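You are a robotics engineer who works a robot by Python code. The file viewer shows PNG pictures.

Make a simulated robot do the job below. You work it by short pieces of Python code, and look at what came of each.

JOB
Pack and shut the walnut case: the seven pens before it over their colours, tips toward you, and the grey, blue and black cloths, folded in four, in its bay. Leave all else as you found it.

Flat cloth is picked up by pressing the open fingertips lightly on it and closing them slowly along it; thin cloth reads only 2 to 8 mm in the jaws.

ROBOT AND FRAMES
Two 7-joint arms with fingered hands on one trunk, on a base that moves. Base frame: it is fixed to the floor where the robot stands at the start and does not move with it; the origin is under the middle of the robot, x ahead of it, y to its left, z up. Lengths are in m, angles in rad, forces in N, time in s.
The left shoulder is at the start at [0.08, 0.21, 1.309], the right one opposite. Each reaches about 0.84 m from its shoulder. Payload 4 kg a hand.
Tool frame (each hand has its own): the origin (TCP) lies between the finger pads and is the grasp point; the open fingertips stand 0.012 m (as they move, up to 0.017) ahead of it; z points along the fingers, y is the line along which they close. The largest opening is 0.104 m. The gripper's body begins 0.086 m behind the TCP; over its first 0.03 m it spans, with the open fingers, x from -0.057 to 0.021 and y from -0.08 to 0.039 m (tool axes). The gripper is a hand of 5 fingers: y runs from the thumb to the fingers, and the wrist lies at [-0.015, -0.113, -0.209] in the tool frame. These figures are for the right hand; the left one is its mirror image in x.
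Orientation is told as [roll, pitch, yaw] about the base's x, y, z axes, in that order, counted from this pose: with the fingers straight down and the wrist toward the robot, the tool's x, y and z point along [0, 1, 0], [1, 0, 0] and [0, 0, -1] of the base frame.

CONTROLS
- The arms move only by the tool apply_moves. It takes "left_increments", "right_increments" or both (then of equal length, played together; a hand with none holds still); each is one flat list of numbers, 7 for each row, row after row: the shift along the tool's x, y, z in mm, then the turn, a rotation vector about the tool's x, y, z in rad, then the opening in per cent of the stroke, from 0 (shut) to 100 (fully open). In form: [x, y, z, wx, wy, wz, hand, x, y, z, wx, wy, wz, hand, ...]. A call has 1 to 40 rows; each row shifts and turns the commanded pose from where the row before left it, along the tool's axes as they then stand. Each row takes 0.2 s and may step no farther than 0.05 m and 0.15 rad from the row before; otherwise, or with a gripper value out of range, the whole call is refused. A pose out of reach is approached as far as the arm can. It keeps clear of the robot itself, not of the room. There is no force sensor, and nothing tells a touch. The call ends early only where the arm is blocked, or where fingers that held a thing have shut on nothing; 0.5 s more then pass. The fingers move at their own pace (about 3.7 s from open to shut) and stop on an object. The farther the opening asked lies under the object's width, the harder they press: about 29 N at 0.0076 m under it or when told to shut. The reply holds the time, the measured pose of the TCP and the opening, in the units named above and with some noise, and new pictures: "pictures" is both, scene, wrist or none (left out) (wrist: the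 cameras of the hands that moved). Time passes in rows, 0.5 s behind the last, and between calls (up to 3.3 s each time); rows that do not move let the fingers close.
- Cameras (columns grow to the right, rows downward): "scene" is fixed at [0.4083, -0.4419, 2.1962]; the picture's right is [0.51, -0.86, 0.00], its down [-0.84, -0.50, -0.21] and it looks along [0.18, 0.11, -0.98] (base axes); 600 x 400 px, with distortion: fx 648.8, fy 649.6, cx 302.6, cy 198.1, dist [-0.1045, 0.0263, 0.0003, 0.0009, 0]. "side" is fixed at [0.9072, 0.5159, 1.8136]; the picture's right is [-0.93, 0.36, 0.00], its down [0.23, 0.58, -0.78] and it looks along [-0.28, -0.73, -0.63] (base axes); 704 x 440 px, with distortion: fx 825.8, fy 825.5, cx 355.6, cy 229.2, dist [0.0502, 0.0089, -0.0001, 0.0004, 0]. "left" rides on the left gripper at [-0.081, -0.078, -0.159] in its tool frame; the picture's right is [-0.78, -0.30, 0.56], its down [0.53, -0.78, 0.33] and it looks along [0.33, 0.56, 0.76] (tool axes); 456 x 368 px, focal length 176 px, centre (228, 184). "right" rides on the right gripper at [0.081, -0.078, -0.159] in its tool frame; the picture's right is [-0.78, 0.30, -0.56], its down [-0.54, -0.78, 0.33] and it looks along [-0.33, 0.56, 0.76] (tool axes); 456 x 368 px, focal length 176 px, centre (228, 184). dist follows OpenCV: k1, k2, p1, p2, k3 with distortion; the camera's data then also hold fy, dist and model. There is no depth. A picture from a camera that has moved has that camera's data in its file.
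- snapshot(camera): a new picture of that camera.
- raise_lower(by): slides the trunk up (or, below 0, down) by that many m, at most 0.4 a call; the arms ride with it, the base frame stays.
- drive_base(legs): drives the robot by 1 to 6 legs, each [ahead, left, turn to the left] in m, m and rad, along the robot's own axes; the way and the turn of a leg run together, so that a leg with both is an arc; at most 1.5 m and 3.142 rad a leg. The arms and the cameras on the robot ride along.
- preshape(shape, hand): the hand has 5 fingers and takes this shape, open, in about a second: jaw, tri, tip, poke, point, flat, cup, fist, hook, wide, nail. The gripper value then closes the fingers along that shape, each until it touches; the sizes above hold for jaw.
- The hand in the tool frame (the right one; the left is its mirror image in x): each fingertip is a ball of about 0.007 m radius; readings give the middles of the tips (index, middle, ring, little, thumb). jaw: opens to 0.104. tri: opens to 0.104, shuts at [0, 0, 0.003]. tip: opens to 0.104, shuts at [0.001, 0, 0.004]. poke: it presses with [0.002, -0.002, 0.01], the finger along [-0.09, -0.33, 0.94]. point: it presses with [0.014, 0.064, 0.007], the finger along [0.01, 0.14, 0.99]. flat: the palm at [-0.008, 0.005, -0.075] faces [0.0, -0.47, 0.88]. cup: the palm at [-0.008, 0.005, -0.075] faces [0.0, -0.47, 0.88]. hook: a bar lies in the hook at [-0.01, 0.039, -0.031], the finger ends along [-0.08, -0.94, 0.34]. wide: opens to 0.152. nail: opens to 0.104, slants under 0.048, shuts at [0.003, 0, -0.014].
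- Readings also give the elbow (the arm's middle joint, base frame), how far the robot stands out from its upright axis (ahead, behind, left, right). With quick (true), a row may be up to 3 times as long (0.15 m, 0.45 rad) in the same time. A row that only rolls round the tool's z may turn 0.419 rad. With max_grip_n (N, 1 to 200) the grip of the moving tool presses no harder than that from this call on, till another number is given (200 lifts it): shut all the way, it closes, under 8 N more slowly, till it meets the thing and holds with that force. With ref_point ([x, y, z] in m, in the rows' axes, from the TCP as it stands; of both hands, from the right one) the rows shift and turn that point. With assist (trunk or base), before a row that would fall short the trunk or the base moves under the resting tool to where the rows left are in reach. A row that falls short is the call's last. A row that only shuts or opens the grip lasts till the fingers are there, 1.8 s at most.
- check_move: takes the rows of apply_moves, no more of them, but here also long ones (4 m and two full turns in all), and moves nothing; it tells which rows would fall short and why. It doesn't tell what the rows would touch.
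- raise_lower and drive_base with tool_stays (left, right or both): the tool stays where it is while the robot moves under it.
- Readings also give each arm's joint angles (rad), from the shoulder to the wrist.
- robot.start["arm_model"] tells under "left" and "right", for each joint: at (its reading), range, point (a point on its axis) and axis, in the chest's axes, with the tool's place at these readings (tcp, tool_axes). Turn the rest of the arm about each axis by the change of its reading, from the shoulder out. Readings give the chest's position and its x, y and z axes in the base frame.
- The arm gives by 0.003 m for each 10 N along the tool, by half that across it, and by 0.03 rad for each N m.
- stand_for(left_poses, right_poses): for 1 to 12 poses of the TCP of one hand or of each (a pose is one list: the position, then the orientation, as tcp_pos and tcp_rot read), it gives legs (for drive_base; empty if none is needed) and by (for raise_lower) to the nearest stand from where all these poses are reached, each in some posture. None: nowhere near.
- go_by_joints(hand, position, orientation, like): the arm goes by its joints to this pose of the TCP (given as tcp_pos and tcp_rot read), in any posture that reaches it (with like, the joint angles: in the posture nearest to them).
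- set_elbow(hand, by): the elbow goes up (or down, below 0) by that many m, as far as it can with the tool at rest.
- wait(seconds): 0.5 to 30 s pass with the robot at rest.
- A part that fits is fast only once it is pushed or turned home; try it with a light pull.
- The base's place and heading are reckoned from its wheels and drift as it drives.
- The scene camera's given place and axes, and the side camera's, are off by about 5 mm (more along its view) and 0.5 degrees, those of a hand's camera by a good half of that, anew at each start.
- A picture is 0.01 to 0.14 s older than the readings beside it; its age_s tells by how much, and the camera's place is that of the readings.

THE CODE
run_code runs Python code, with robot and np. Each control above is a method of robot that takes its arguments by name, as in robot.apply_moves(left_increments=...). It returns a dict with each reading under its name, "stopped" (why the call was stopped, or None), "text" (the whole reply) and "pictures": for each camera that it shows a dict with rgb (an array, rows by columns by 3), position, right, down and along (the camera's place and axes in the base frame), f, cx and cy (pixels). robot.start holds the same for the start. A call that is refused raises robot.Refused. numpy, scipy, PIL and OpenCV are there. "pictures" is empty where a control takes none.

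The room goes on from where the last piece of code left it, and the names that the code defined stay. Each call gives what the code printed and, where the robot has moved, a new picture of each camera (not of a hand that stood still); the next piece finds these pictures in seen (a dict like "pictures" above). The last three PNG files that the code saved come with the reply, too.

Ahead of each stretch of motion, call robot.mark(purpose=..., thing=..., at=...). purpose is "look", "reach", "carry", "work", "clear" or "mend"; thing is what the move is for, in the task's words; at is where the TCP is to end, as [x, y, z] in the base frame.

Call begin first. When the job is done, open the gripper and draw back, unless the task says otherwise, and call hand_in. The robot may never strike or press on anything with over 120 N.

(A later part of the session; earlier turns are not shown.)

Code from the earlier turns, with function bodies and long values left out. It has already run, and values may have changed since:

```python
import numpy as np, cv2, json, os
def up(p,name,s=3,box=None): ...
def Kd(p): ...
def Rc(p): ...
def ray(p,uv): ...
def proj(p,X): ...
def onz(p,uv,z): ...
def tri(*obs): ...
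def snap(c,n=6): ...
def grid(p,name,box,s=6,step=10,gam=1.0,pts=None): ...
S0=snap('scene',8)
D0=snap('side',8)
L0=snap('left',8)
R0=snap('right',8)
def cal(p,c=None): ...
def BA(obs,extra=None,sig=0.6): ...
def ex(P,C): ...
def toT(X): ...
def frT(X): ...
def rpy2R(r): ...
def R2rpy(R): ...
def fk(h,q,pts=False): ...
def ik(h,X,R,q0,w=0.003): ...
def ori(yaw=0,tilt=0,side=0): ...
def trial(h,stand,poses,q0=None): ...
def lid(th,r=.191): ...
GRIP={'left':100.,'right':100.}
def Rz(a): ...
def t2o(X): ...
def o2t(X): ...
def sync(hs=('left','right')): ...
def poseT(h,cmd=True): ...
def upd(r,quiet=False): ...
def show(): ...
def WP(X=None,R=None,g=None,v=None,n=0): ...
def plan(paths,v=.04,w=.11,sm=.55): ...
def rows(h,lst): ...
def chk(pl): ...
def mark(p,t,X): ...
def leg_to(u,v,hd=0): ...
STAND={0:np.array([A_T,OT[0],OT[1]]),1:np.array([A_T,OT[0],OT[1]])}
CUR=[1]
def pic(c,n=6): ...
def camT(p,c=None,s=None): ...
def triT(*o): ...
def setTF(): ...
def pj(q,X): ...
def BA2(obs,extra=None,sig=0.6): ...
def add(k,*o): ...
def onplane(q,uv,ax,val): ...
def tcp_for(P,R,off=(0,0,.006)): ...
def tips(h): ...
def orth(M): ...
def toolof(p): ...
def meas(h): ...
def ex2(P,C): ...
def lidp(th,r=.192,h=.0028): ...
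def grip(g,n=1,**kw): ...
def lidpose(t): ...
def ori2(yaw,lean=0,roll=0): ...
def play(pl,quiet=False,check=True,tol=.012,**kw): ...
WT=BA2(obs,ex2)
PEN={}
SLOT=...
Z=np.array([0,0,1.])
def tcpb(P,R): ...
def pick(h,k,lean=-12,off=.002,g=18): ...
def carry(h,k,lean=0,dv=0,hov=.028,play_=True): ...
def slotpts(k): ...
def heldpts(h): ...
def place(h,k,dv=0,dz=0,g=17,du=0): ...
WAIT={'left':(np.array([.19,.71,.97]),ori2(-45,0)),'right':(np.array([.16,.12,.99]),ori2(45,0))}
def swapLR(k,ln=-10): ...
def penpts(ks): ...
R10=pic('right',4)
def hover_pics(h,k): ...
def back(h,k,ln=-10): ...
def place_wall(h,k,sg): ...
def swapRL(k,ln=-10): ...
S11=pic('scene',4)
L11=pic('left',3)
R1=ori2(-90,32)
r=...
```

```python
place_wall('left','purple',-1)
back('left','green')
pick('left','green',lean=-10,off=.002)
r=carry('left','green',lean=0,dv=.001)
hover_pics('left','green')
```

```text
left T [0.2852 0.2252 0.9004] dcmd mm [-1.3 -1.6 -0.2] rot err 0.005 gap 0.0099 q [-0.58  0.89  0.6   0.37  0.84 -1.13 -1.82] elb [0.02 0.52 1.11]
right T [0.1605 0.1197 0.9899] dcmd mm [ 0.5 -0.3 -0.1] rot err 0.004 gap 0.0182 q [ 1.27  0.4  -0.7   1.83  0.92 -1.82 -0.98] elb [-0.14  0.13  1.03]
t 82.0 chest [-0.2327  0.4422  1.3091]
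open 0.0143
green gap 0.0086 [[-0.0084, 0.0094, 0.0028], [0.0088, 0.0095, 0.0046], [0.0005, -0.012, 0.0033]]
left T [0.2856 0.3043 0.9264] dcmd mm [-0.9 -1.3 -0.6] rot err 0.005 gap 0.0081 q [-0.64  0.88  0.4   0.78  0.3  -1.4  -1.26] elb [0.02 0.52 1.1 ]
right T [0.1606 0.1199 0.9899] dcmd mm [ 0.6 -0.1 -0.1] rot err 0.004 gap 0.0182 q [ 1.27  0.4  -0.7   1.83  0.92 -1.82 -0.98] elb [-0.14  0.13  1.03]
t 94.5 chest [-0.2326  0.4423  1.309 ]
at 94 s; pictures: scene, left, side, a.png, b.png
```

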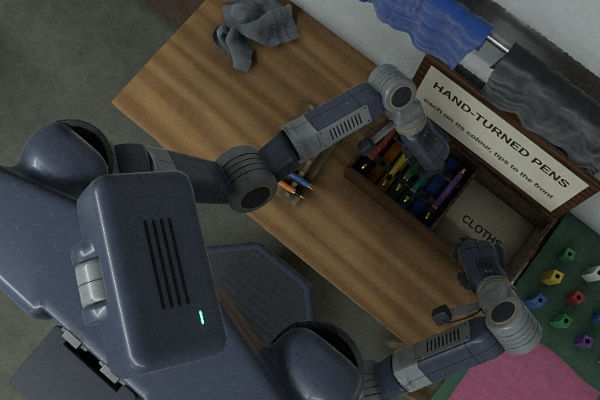

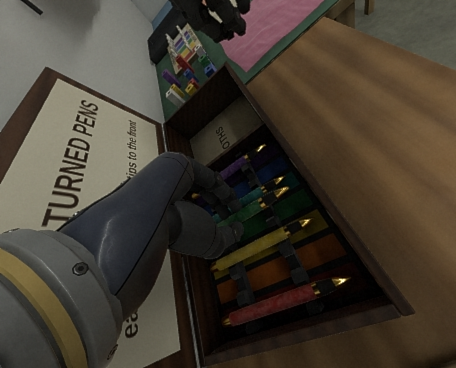

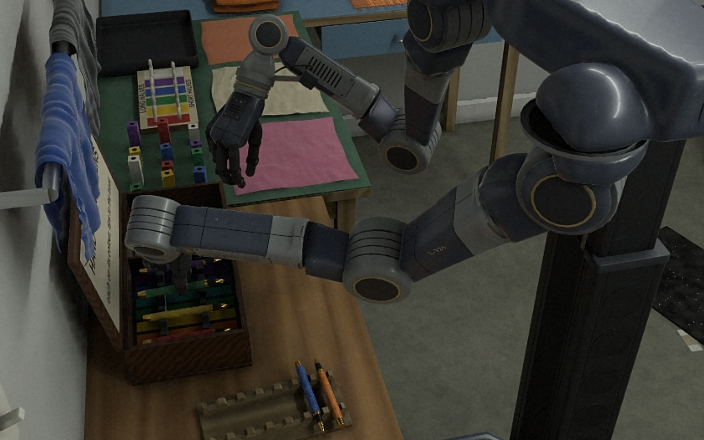

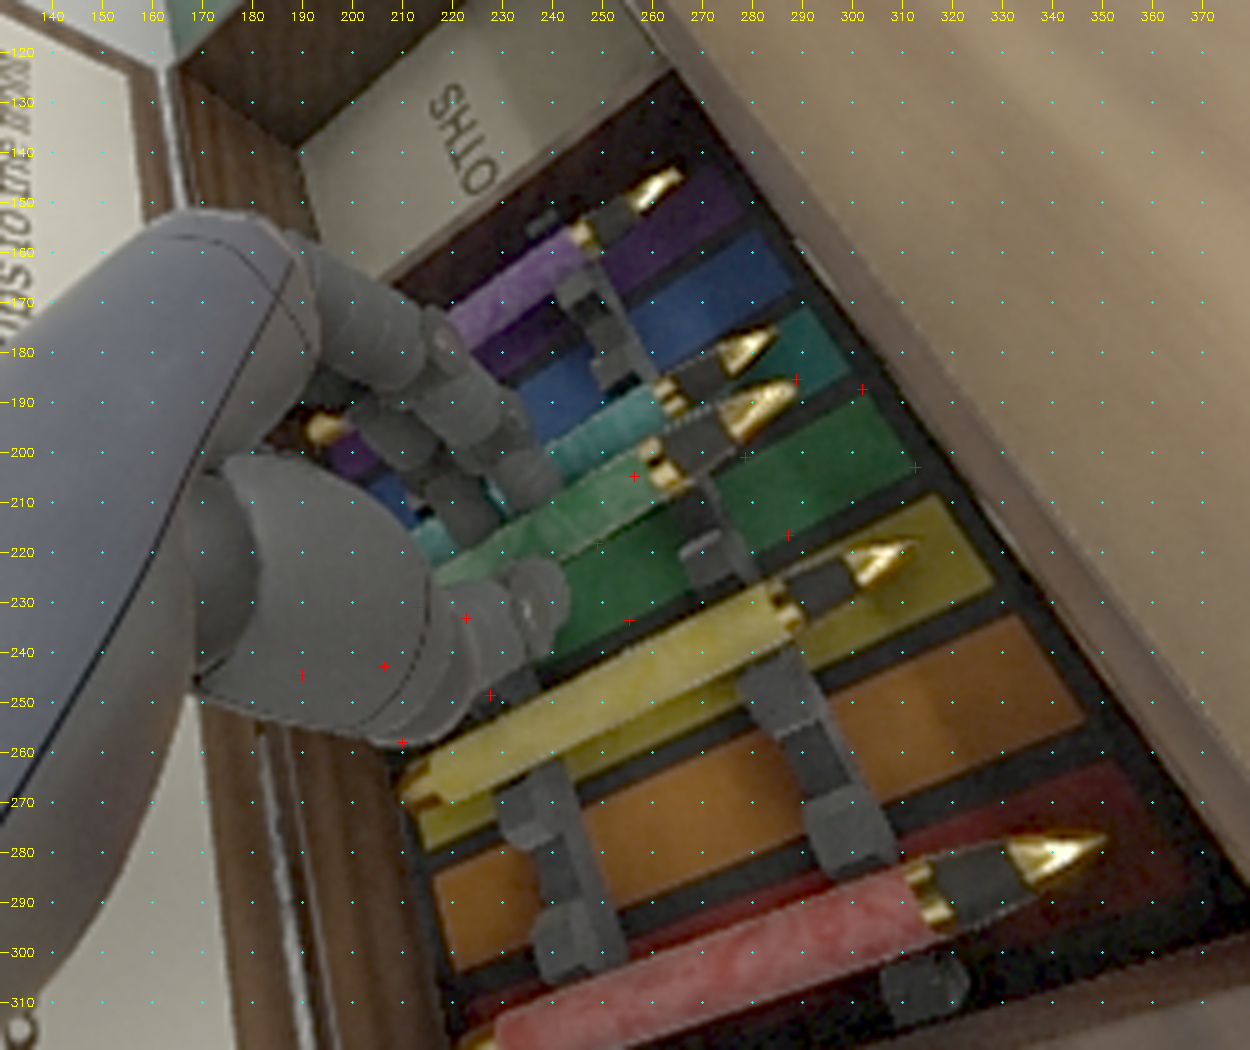

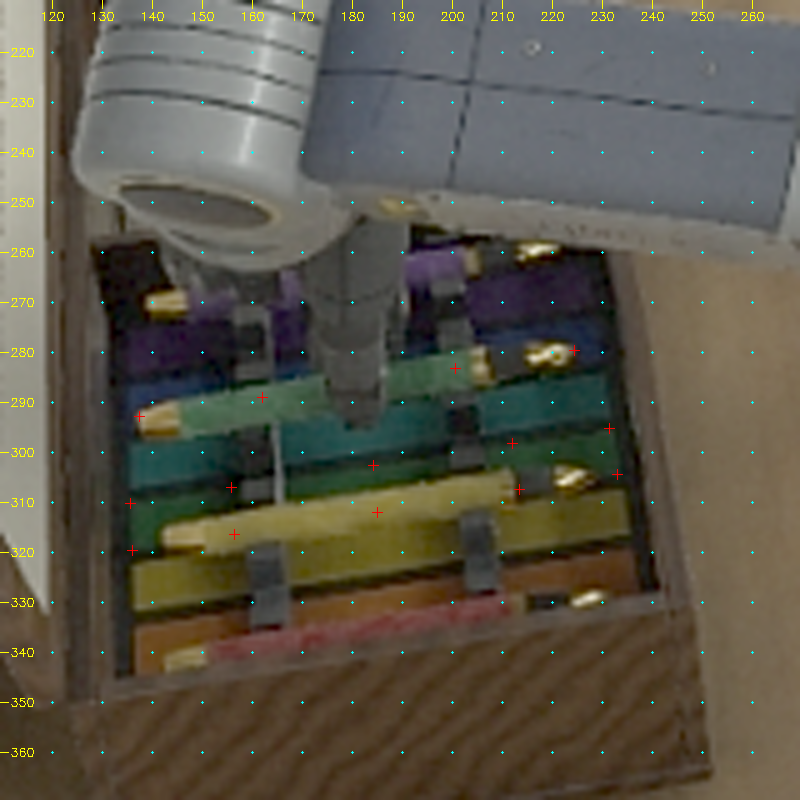

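```python
place('left','green',dv=.0005,dz=.003,g=14)
back('left','orange',ln=10)
pick('left','orange',lean=10,off=-.001)
r=carry('left','orange',lean=0,dv=.001)
hover_pics('left','orange')
```

```text
open 0.0135
orange gap 0.0109 [[-0.0081, 0.0119, 0.0035], [0.0079, 0.0121, 0.0024], [0.0004, -0.0099, 0.0024]]
left T [0.2851 0.3598 0.9267] dcmd mm [-1.4 -1.8 -0.3] rot err 0.007 gap 0.0104 q [-0.6   0.8   0.48  0.93  0.29 -1.52 -1.33] elb [0.01 0.53 1.09]
right T [0.1606 0.1198 0.9901] dcmd mm [ 0.6 -0.2  0.1] rot err 0.004 gap 0.0182 q [ 1.27  0.4  -0.69  1.83  0.93 -1.82 -0.98] elb [-0.14  0.13  1.03]
t 108.0 chest [-0.2327  0.4424  1.3084]
at 108 s; pictures: scene, left, side, a.png, b.png
```

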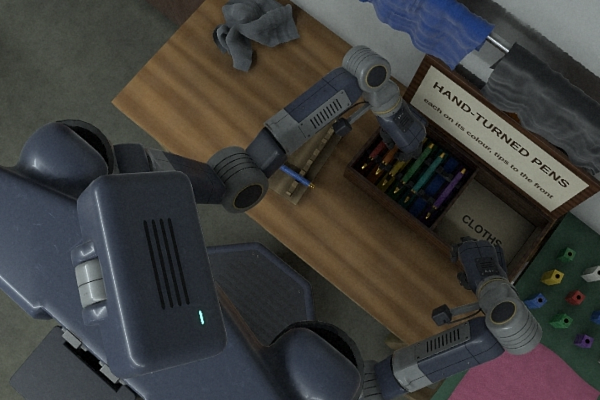

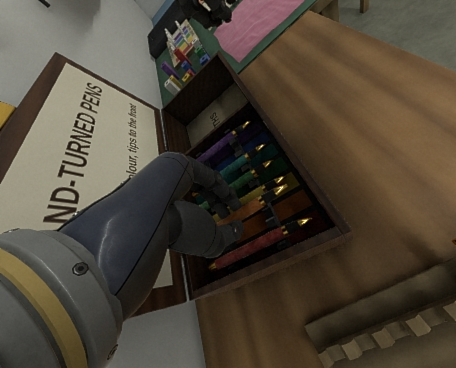

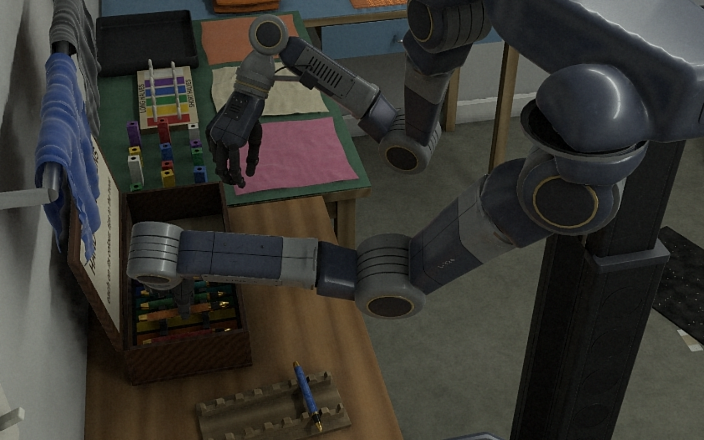

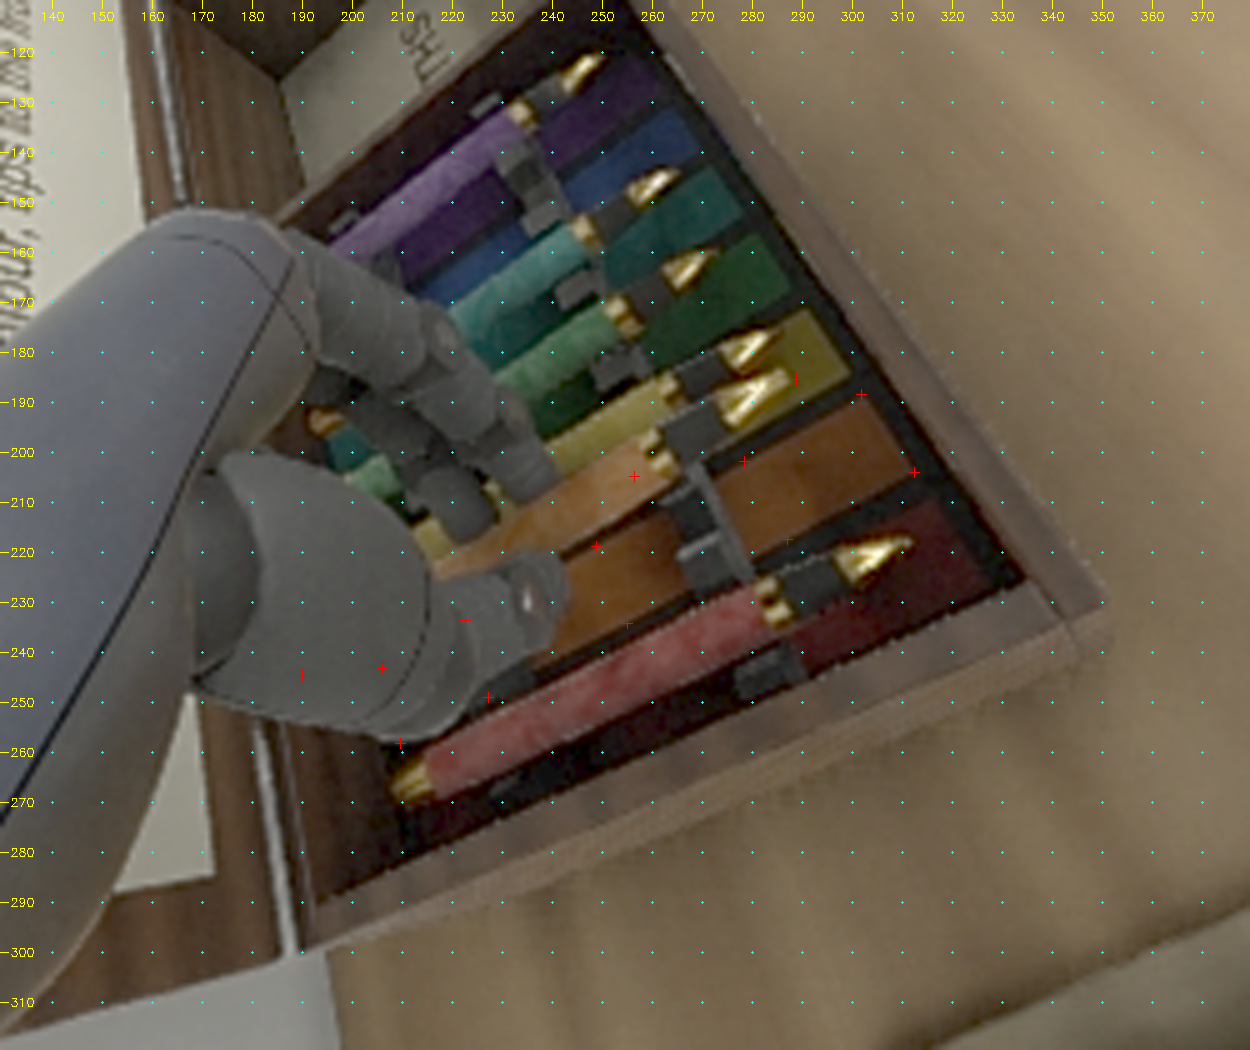

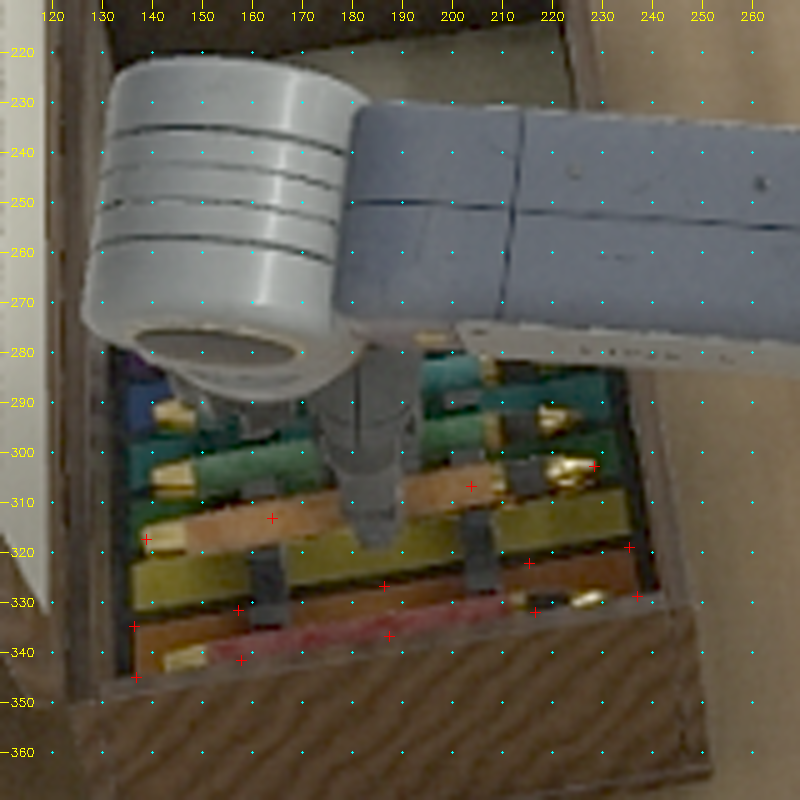

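```python
place('left','orange',dv=.0015,dz=.003,g=14)
X,R=poseT('left'); P=PEN['blue']
pl=plan({'left':[WP(X+Z*.025,v=.012),WP([.265,X[1]+.06,.975],ori2(-80,0)),WP([.22,.66,.985],ori2(-35,0),60),WP([.22,.80,.97],ori2(-5,0)),WP()],
         'right':[WP(g=20),WP([.16,.16,.99],ori2(38,0)),WP([.145,.35,.97],ori2(18,-5)),WP(P+[0,-.01,.07],ori2(6,-10)),WP(P+Z*.045,v=.02)]},w=.12)
r=chk(pl)
```

```text
open 0.0135
19 rows: every row is in reach
left fingertips at the last pose, as now bent (base frame): [[0.832, 0.013, 0.965], [0.835, 0.03, 0.966], [0.822, 0.048, 1.035], [0.824, 0.061, 1.04], [0.809, 0.027, 0.966]]
right fingertips at the last pose, as now bent (base frame): [[0.701, -0.237, 0.895], [0.7, -0.255, 0.895], [0.686, -0.271, 0.957], [0.686, -0.283, 0.964], [0.667, -0.245, 0.902]]
at 110 s; pictures: scene, left, side
```

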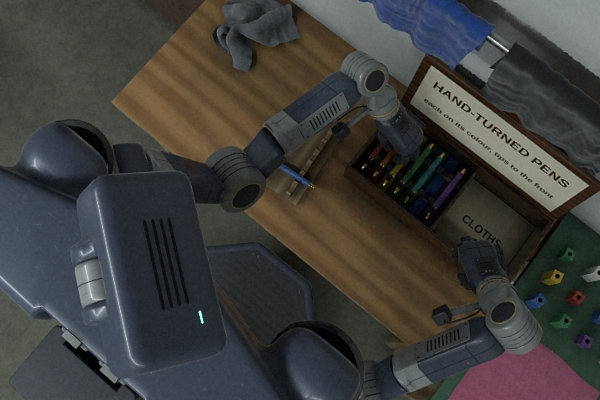

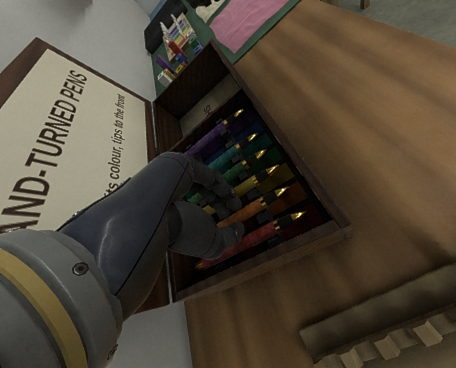

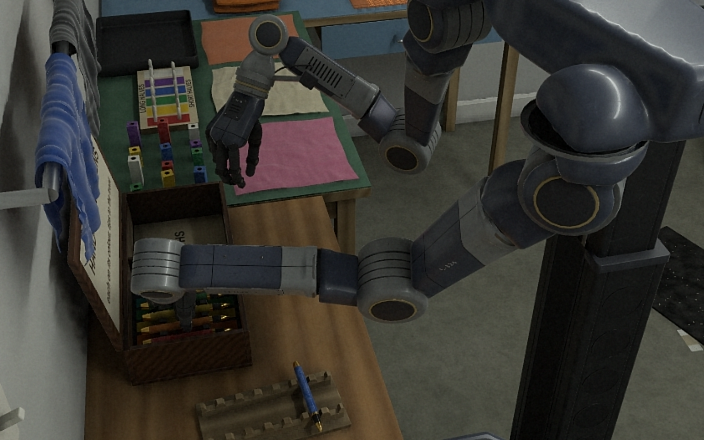

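```python
mark('reach','blue pen',PEN['blue'])
play(pl)
pick('right','blue',lean=-10,off=0,g=20)
r=carry('right','blue',lean=0,dv=.0005)
hover_pics('right','blue')
```

```text
left T [0.22   0.7983 0.9698] dcmd mm [-0.  -1.7 -0.2] rot err 0.007 gap 0.0606 q [-0.21  0.41  0.97  1.82  0.15 -1.63 -0.84] elb [-0.05  0.61  1.03]
right T [0.1242 0.5119 0.9029] dcmd mm [ 1.  -0.2  0.1] rot err 0.001 gap 0.0198 q [-0.    0.43 -1.16  1.68 -0.02 -1.62  1.06] elb [-0.04  0.22  1.03]
t 115.2 chest [-0.2331  0.4449  1.3083]
blue gap 0.013 [[0.0082, 0.0118, 0.0026], [-0.009, 0.0116, 0.0027], [0.0008, -0.0106, 0.0019]]
left T [0.2199 0.7977 0.9702] dcmd mm [-0.1 -2.3  0.2] rot err 0.007 gap 0.0606 q [-0.22  0.41  0.97  1.82  0.16 -1.63 -0.84] elb [-0.05  0.61  1.03]
right T [0.2876 0.249  0.9267] dcmd mm [ 1.1 -0.9 -0.3] rot err 0.003 gap 0.0107 q [ 0.7   0.88 -1.03  1.08  1.36 -1.51 -1.42] elb [0.   0.08 1.11]
t 122.6 chest [-0.2324  0.4437  1.3085]
at 123 s; pictures: scene, right, left, side, a.png, b.png
```

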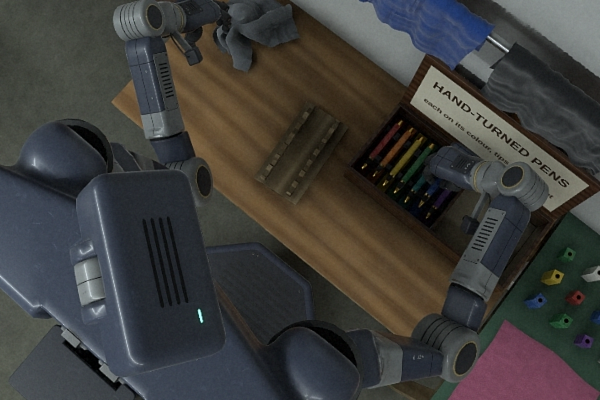

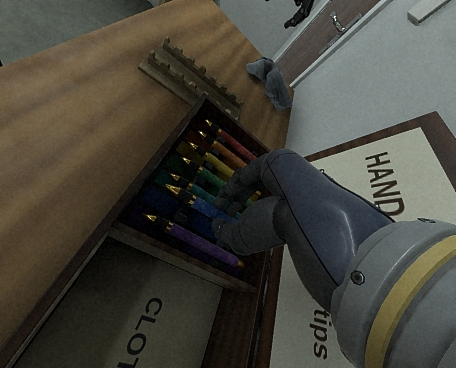

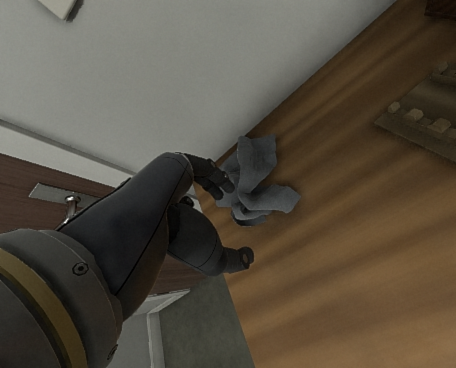

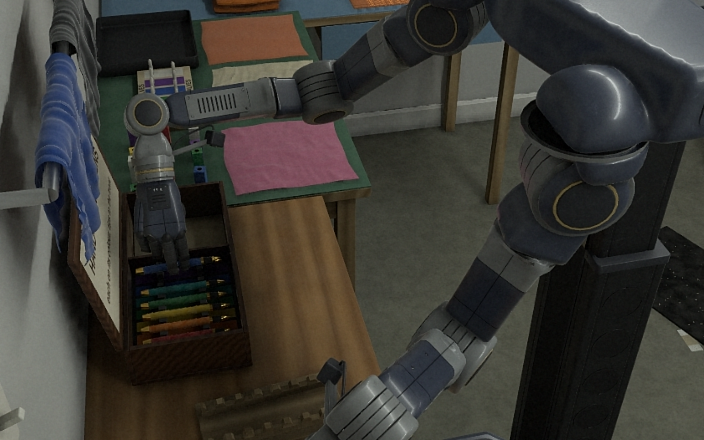

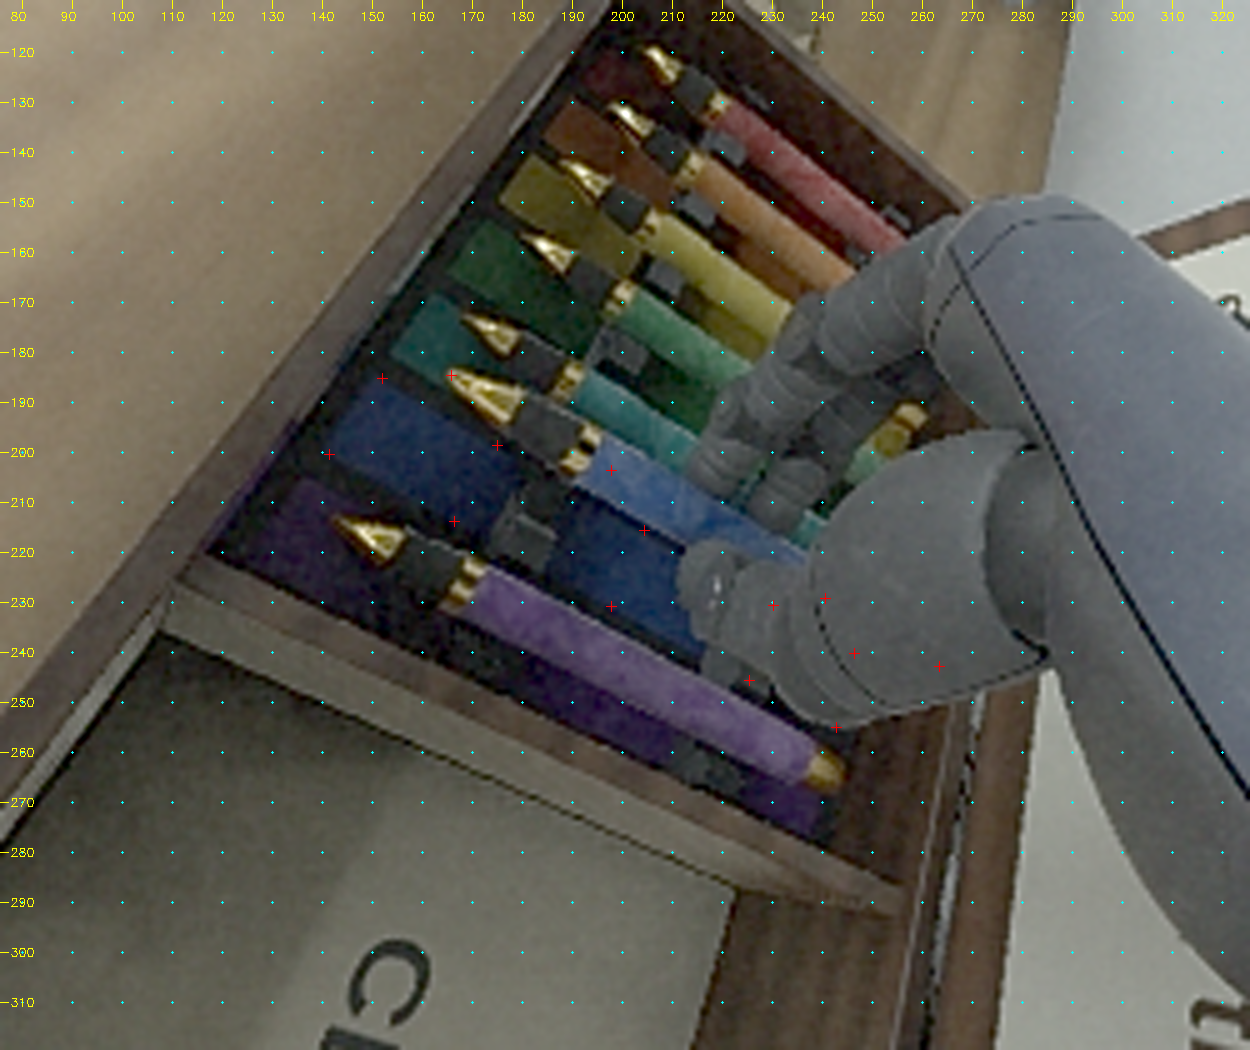

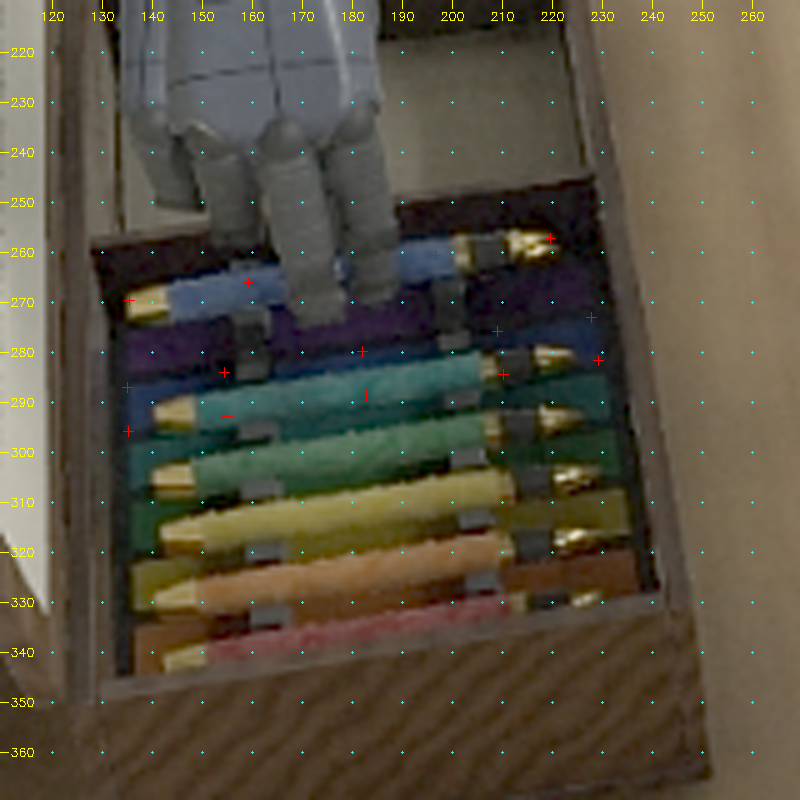

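```python
place('right','blue',dv=.0005,dz=.003,g=14)
X,R=poseT('right')
play(plan({'right':[WP(X+Z*.025,v=.012),WP([.25,.27,.975],ori2(80,0),50),WP([.14,.36,.99],ori2(35,0))]},w=.12))
S12=pic('scene',8); L12=pic('left',10); R12=pic('right',8)
grid(camT(S12),'a.png',(340,100,490,240),7,10,.5)
grid(camT(L12),'b.png',(190,120,320,240),10,10,.7)
grid(camT(R10),'c.png',(0,0,200,120),8,10,.6)
```

```text
open 0.0138
left T [0.22   0.7982 0.97  ] dcmd mm [-0.  -1.8 -0. ] rot err 0.007 gap 0.0606 q [-0.21  0.41  0.97  1.82  0.15 -1.63 -0.84] elb [-0.05  0.61  1.03]
right T [0.1414 0.3594 0.9896] dcmd mm [ 1.4 -0.6 -0.4] rot err 0.006 gap 0.0515 q [ 1.25  0.06 -1.51  2.19  0.26 -1.57 -0.25] elb [-0.17  0.21  1.01]
t 128.1 chest [-0.2334  0.4445  1.3082]
at 128 s; pictures: scene, right, side, a.png, b.png, c.png
```

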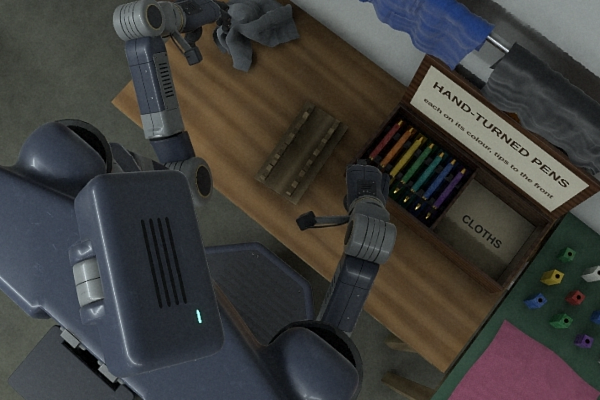

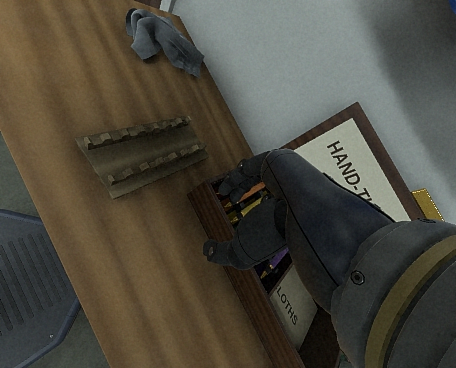

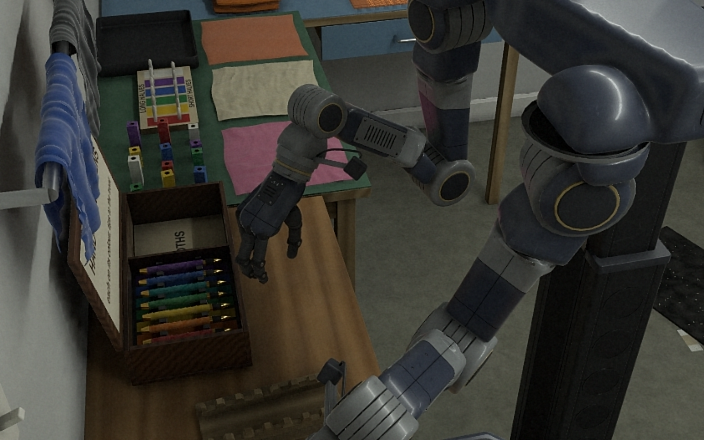

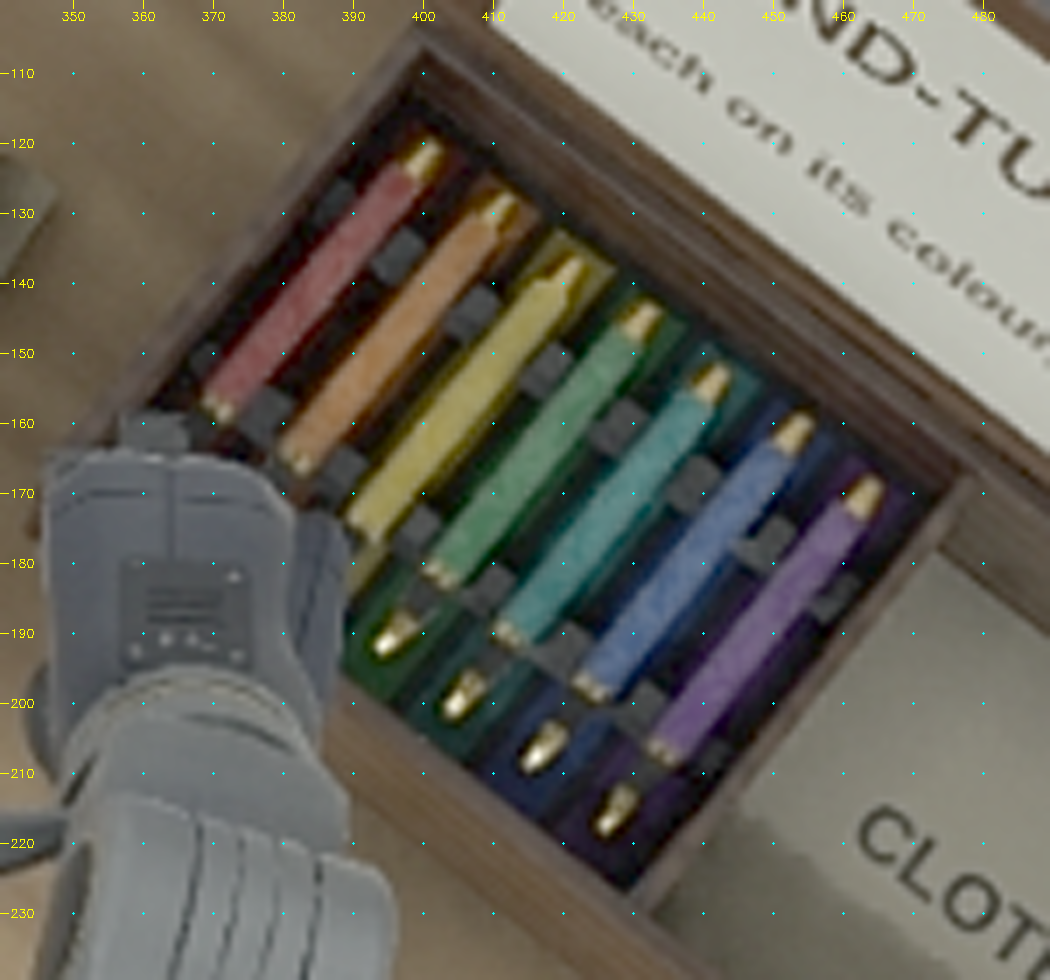

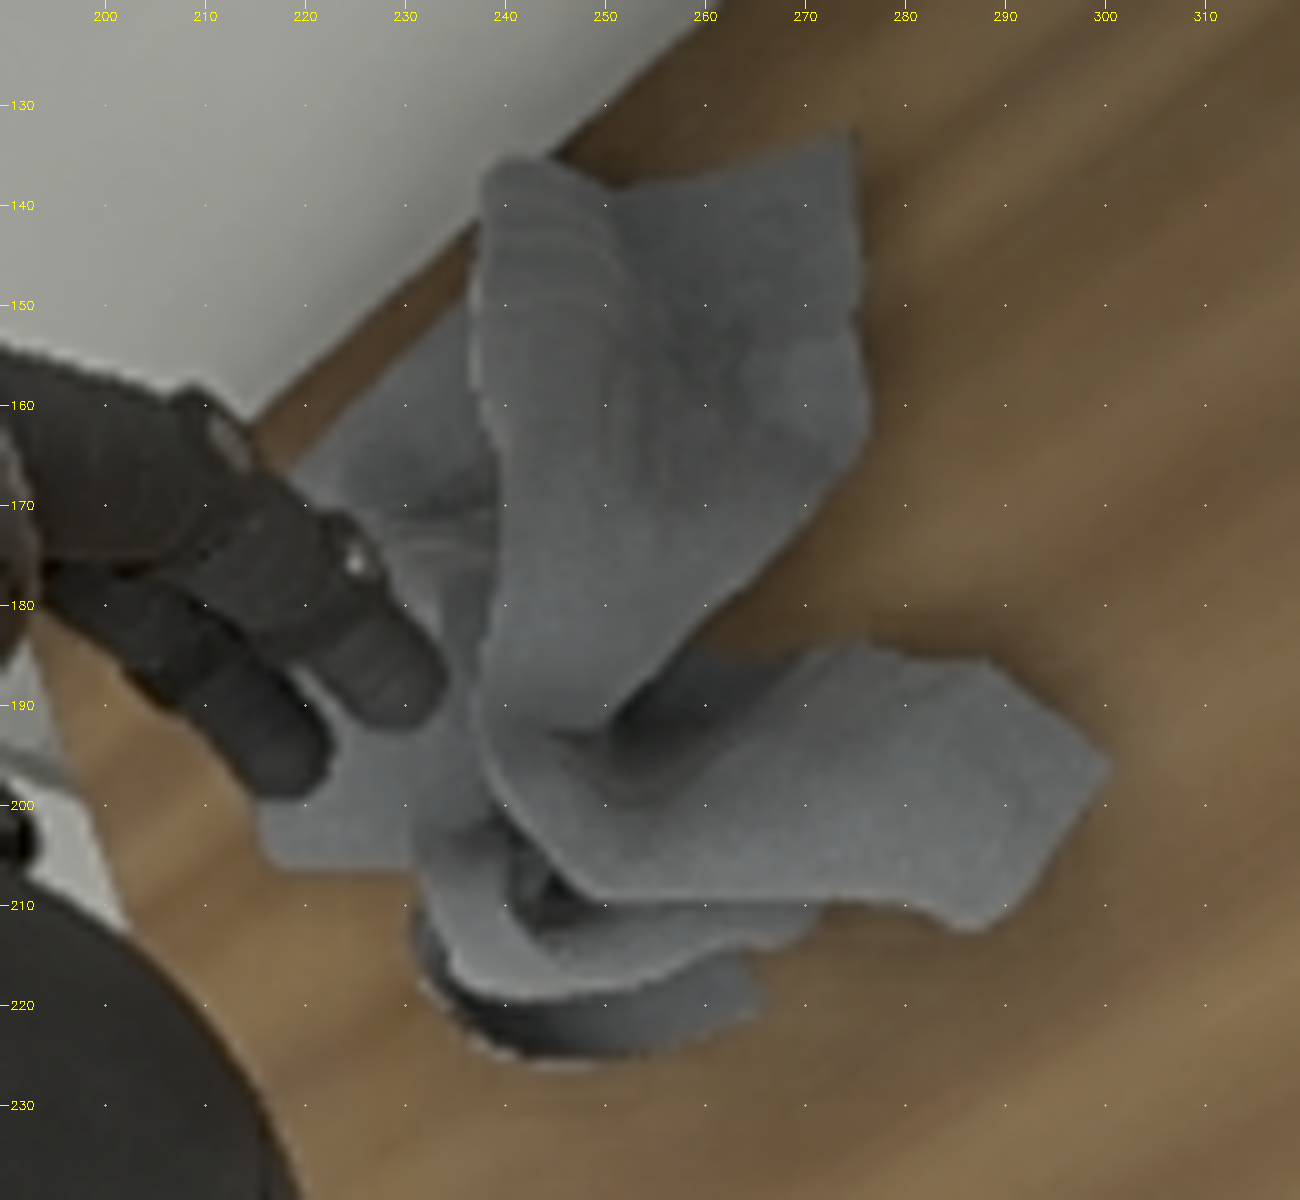

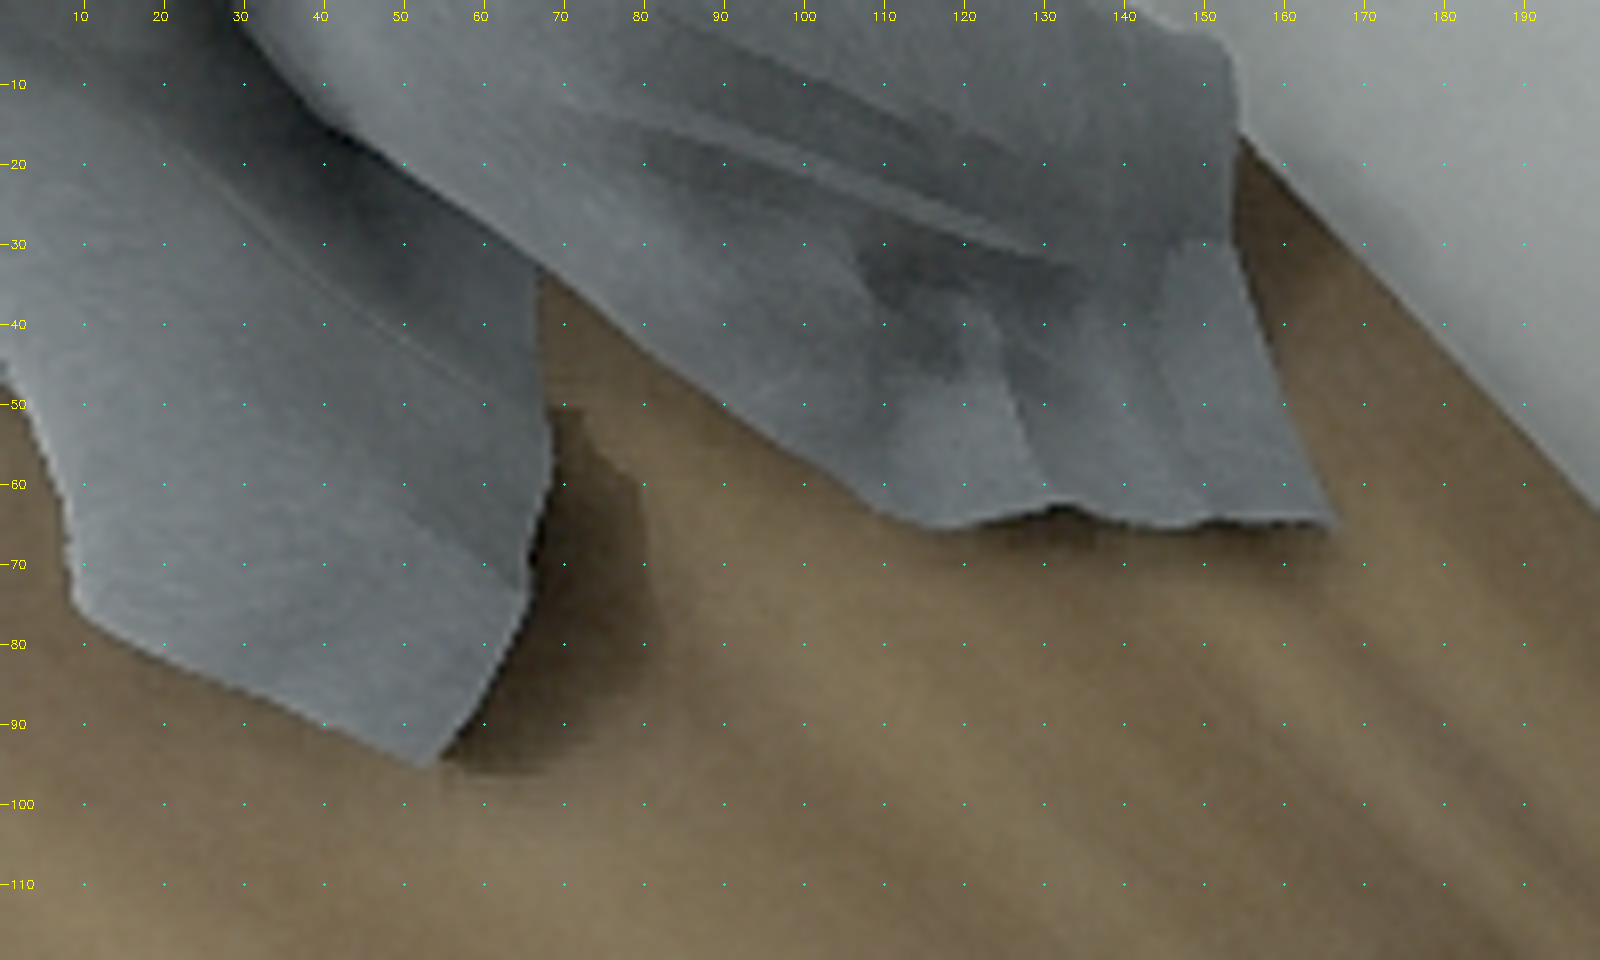

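```python
for n,o in dict(A=[(S0,(298.7,37.5)),(L12,(275,132.3)),(R10,(166,65.5))],B=[(S0,(247,71.5)),(L12,(300.5,196)),(R10,(53,95.5))],
   B2=[(S0,(233,66.5)),(L12,(287.5,212.3)),(R10,(9,75.5))],B3=[(S0,(251.3,60.5)),(L12,(288,185.5)),(R10,(65.5,74))],A2=[(S0,(271.5,46.5)),(L12,(276.3,162.5)),(R10,(115,65.5))],
   A3=[(S0,(289.5,4)),(L12,(240,135.3)),(R10,(152,4.5))],C=[(S0,(223,53)),(L12,(265.7,220.7))],Dd=[(S0,(221.7,8)),(L12,(216.5,206))]).items():
    X,e=triT(*o); print(n,X,np.array(e).tolist())
print('leg',onz(camT(L0),(287,229),0),onz(camT(R0),(80,157),0))
for uv in((123,286),(175,316),(55,300),(195,372)): print('base',np.linalg.norm(onz(cal(S0),uv,.2)[:2]))
print('blue back corner',onplane(camT(D0),(60,252.5),1,.572),'rail end',onplane(camT(D0),(52,190),1,.6))
print(triT((S0,(497,43)),(D0,(60.5,46))))
grid(camT(R12),'a.png',(110,0,220,90),10,10,.7)
```

```text
A [0.3832 0.6915 0.8406] [[-0.2, -0.5], [0.5, 0.0], [0.1, 0.2]]
B [0.2464 0.7298 0.839 ] [[-0.6, -0.5], [0.4, -0.3], [1.1, 0.9]]
B2 [0.2355 0.7614 0.8405] [[-0.6, -0.5], [0.5, -0.3], [0.9, 0.8]]
B3 [0.2696 0.7351 0.8493] [[-0.3, -0.2], [0.1, -0.3], [0.4, 0.7]]
A2 [0.3282 0.7266 0.8354] [[-0.4, -0.2], [0.2, -0.0], [0.8, 0.4]]
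A3 [0.4245 0.7509 0.8616] [[0.2, 0.6], [-0.8, 0.0], [0.1, 0.2]]
C [0.2513 0.8057 0.8217] [[-0.0, -0.1], [0.1, 0.0]]
Dd [0.3253 0.8716 0.8494] [[-0.6, -0.3], [0.6, -0.5]]
leg [0.0372 0.8757 0.    ] [0.0297 0.8794 0.    ]
base 0.26865180175593484
base 0.27811864182192736
base 0.26971959802629825
base 0.28274371692405825
blue back corner [0.39   0.572  1.2341] rail end [0.3746 0.6    1.3343]
(array([0.3721, 0.3135, 1.3455]), [array([ 2.1, -2.2]), array([3.4, 1.4])])
at 128 s; pictures: a.png
```

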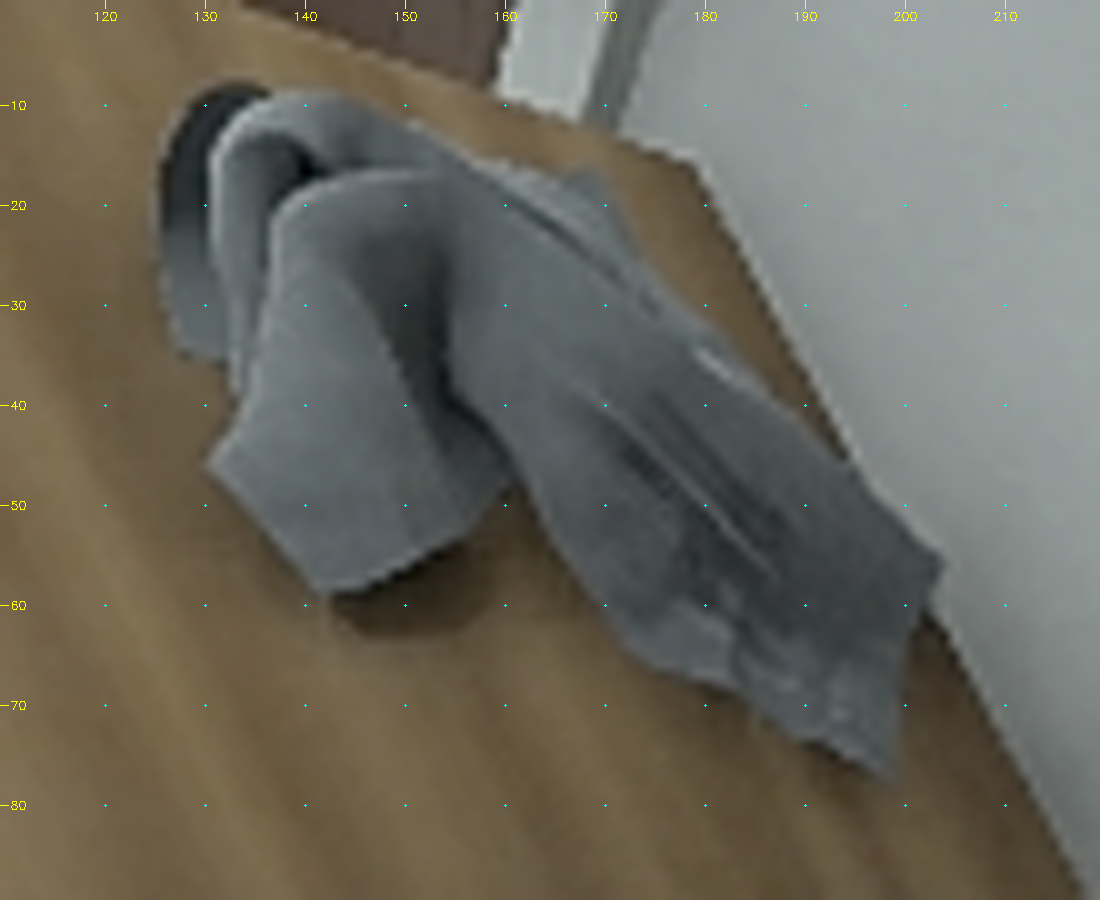

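```python
Rb=pic('right',4); Lb=L12
mark('reach','grey cloth',[.255,.752,.846])
lg=leg_to(-.238,.635); print(lg)
r=upd(robot.drive_base(legs=[lg],tool_stays='left'),True); print(r['text'][:200])
def newstand():
    k=max(STAND)+1; STAND[k]=STAND[CUR[0]].copy(); CUR[0]=k; setTF(); sync(); show()
newstand()
R13=pic('right',6); L13=pic('left',6)
LM={k:WT[k] for k in('rackFR','rackFL','inFL','inBL','caseBFL','caseBBL')}
LM.update(A=np.array([.3832,.6915,.8406]),B=np.array([.2464,.7298,.839]),tFL=onz(camT(S0),(111.5,101.5),.835))
print(LM)
grid(camT(R13),'a.png',(0,0,456,368),3,20,.6,np.array(list(LM.values())))
grid(camT(L13),'b.png',(190,0,456,240),5,10,.6,np.array(list(LM.values())))
```

```text
[-0.004760848895327046, 0.19353819019082916, 0.0036658559243295807]
clock: 132.9
left_tcp_pos: [0.8216, 0.0212, 0.969]
left_tcp_rot: [0.0, 0.0, -0.236]
left_finger_gap: 0.0606
left_shape: tri
left_fingertips: [[-0.0086, 0.0373, 0.0044], [0.0089, 0.0383, 0.0035], [0.02
left T [0.2211 0.7964 0.9702] dcmd mm [0. 0. 0.] rot err 0.000 gap 0.0606 q [-0.76  0.18  0.73  1.97 -0.06 -1.46 -0.1 ] elb [-0.14  0.81  1.01]
right T [0.1371 0.5525 0.9895] dcmd mm [0. 0. 0.] rot err 0.000 gap 0.0515 q [ 1.25  0.06 -1.51  2.19  0.26 -1.57 -0.25] elb [-0.17  0.4   1.01]
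t 132.9 chest [-0.2379  0.6364  1.3082]
{'rackFR': array([0.0808, 0.4526, 0.8355]), 'rackFL': array([0.0691, 0.5603, 0.8353]), 'inFL': array([0.203 , 0.4073, 0.913 ]), 'inBL': array([0.3681, 0.4063, 0.913 ]), 'caseBFL': array([0.1953, 0.4141, 0.8356]), 'caseBBL': array([0.3767, 0.414 , 0.8354]), 'A': array([0.3832, 0.6915, 0.8406]), 'B': array([0.2464, 0.7298, 0.839 ]), 'tFL': array([0.0032, 0.919 , 0.835 ])}
at 133 s; pictures: scene, right, side, a.png, b.png
```

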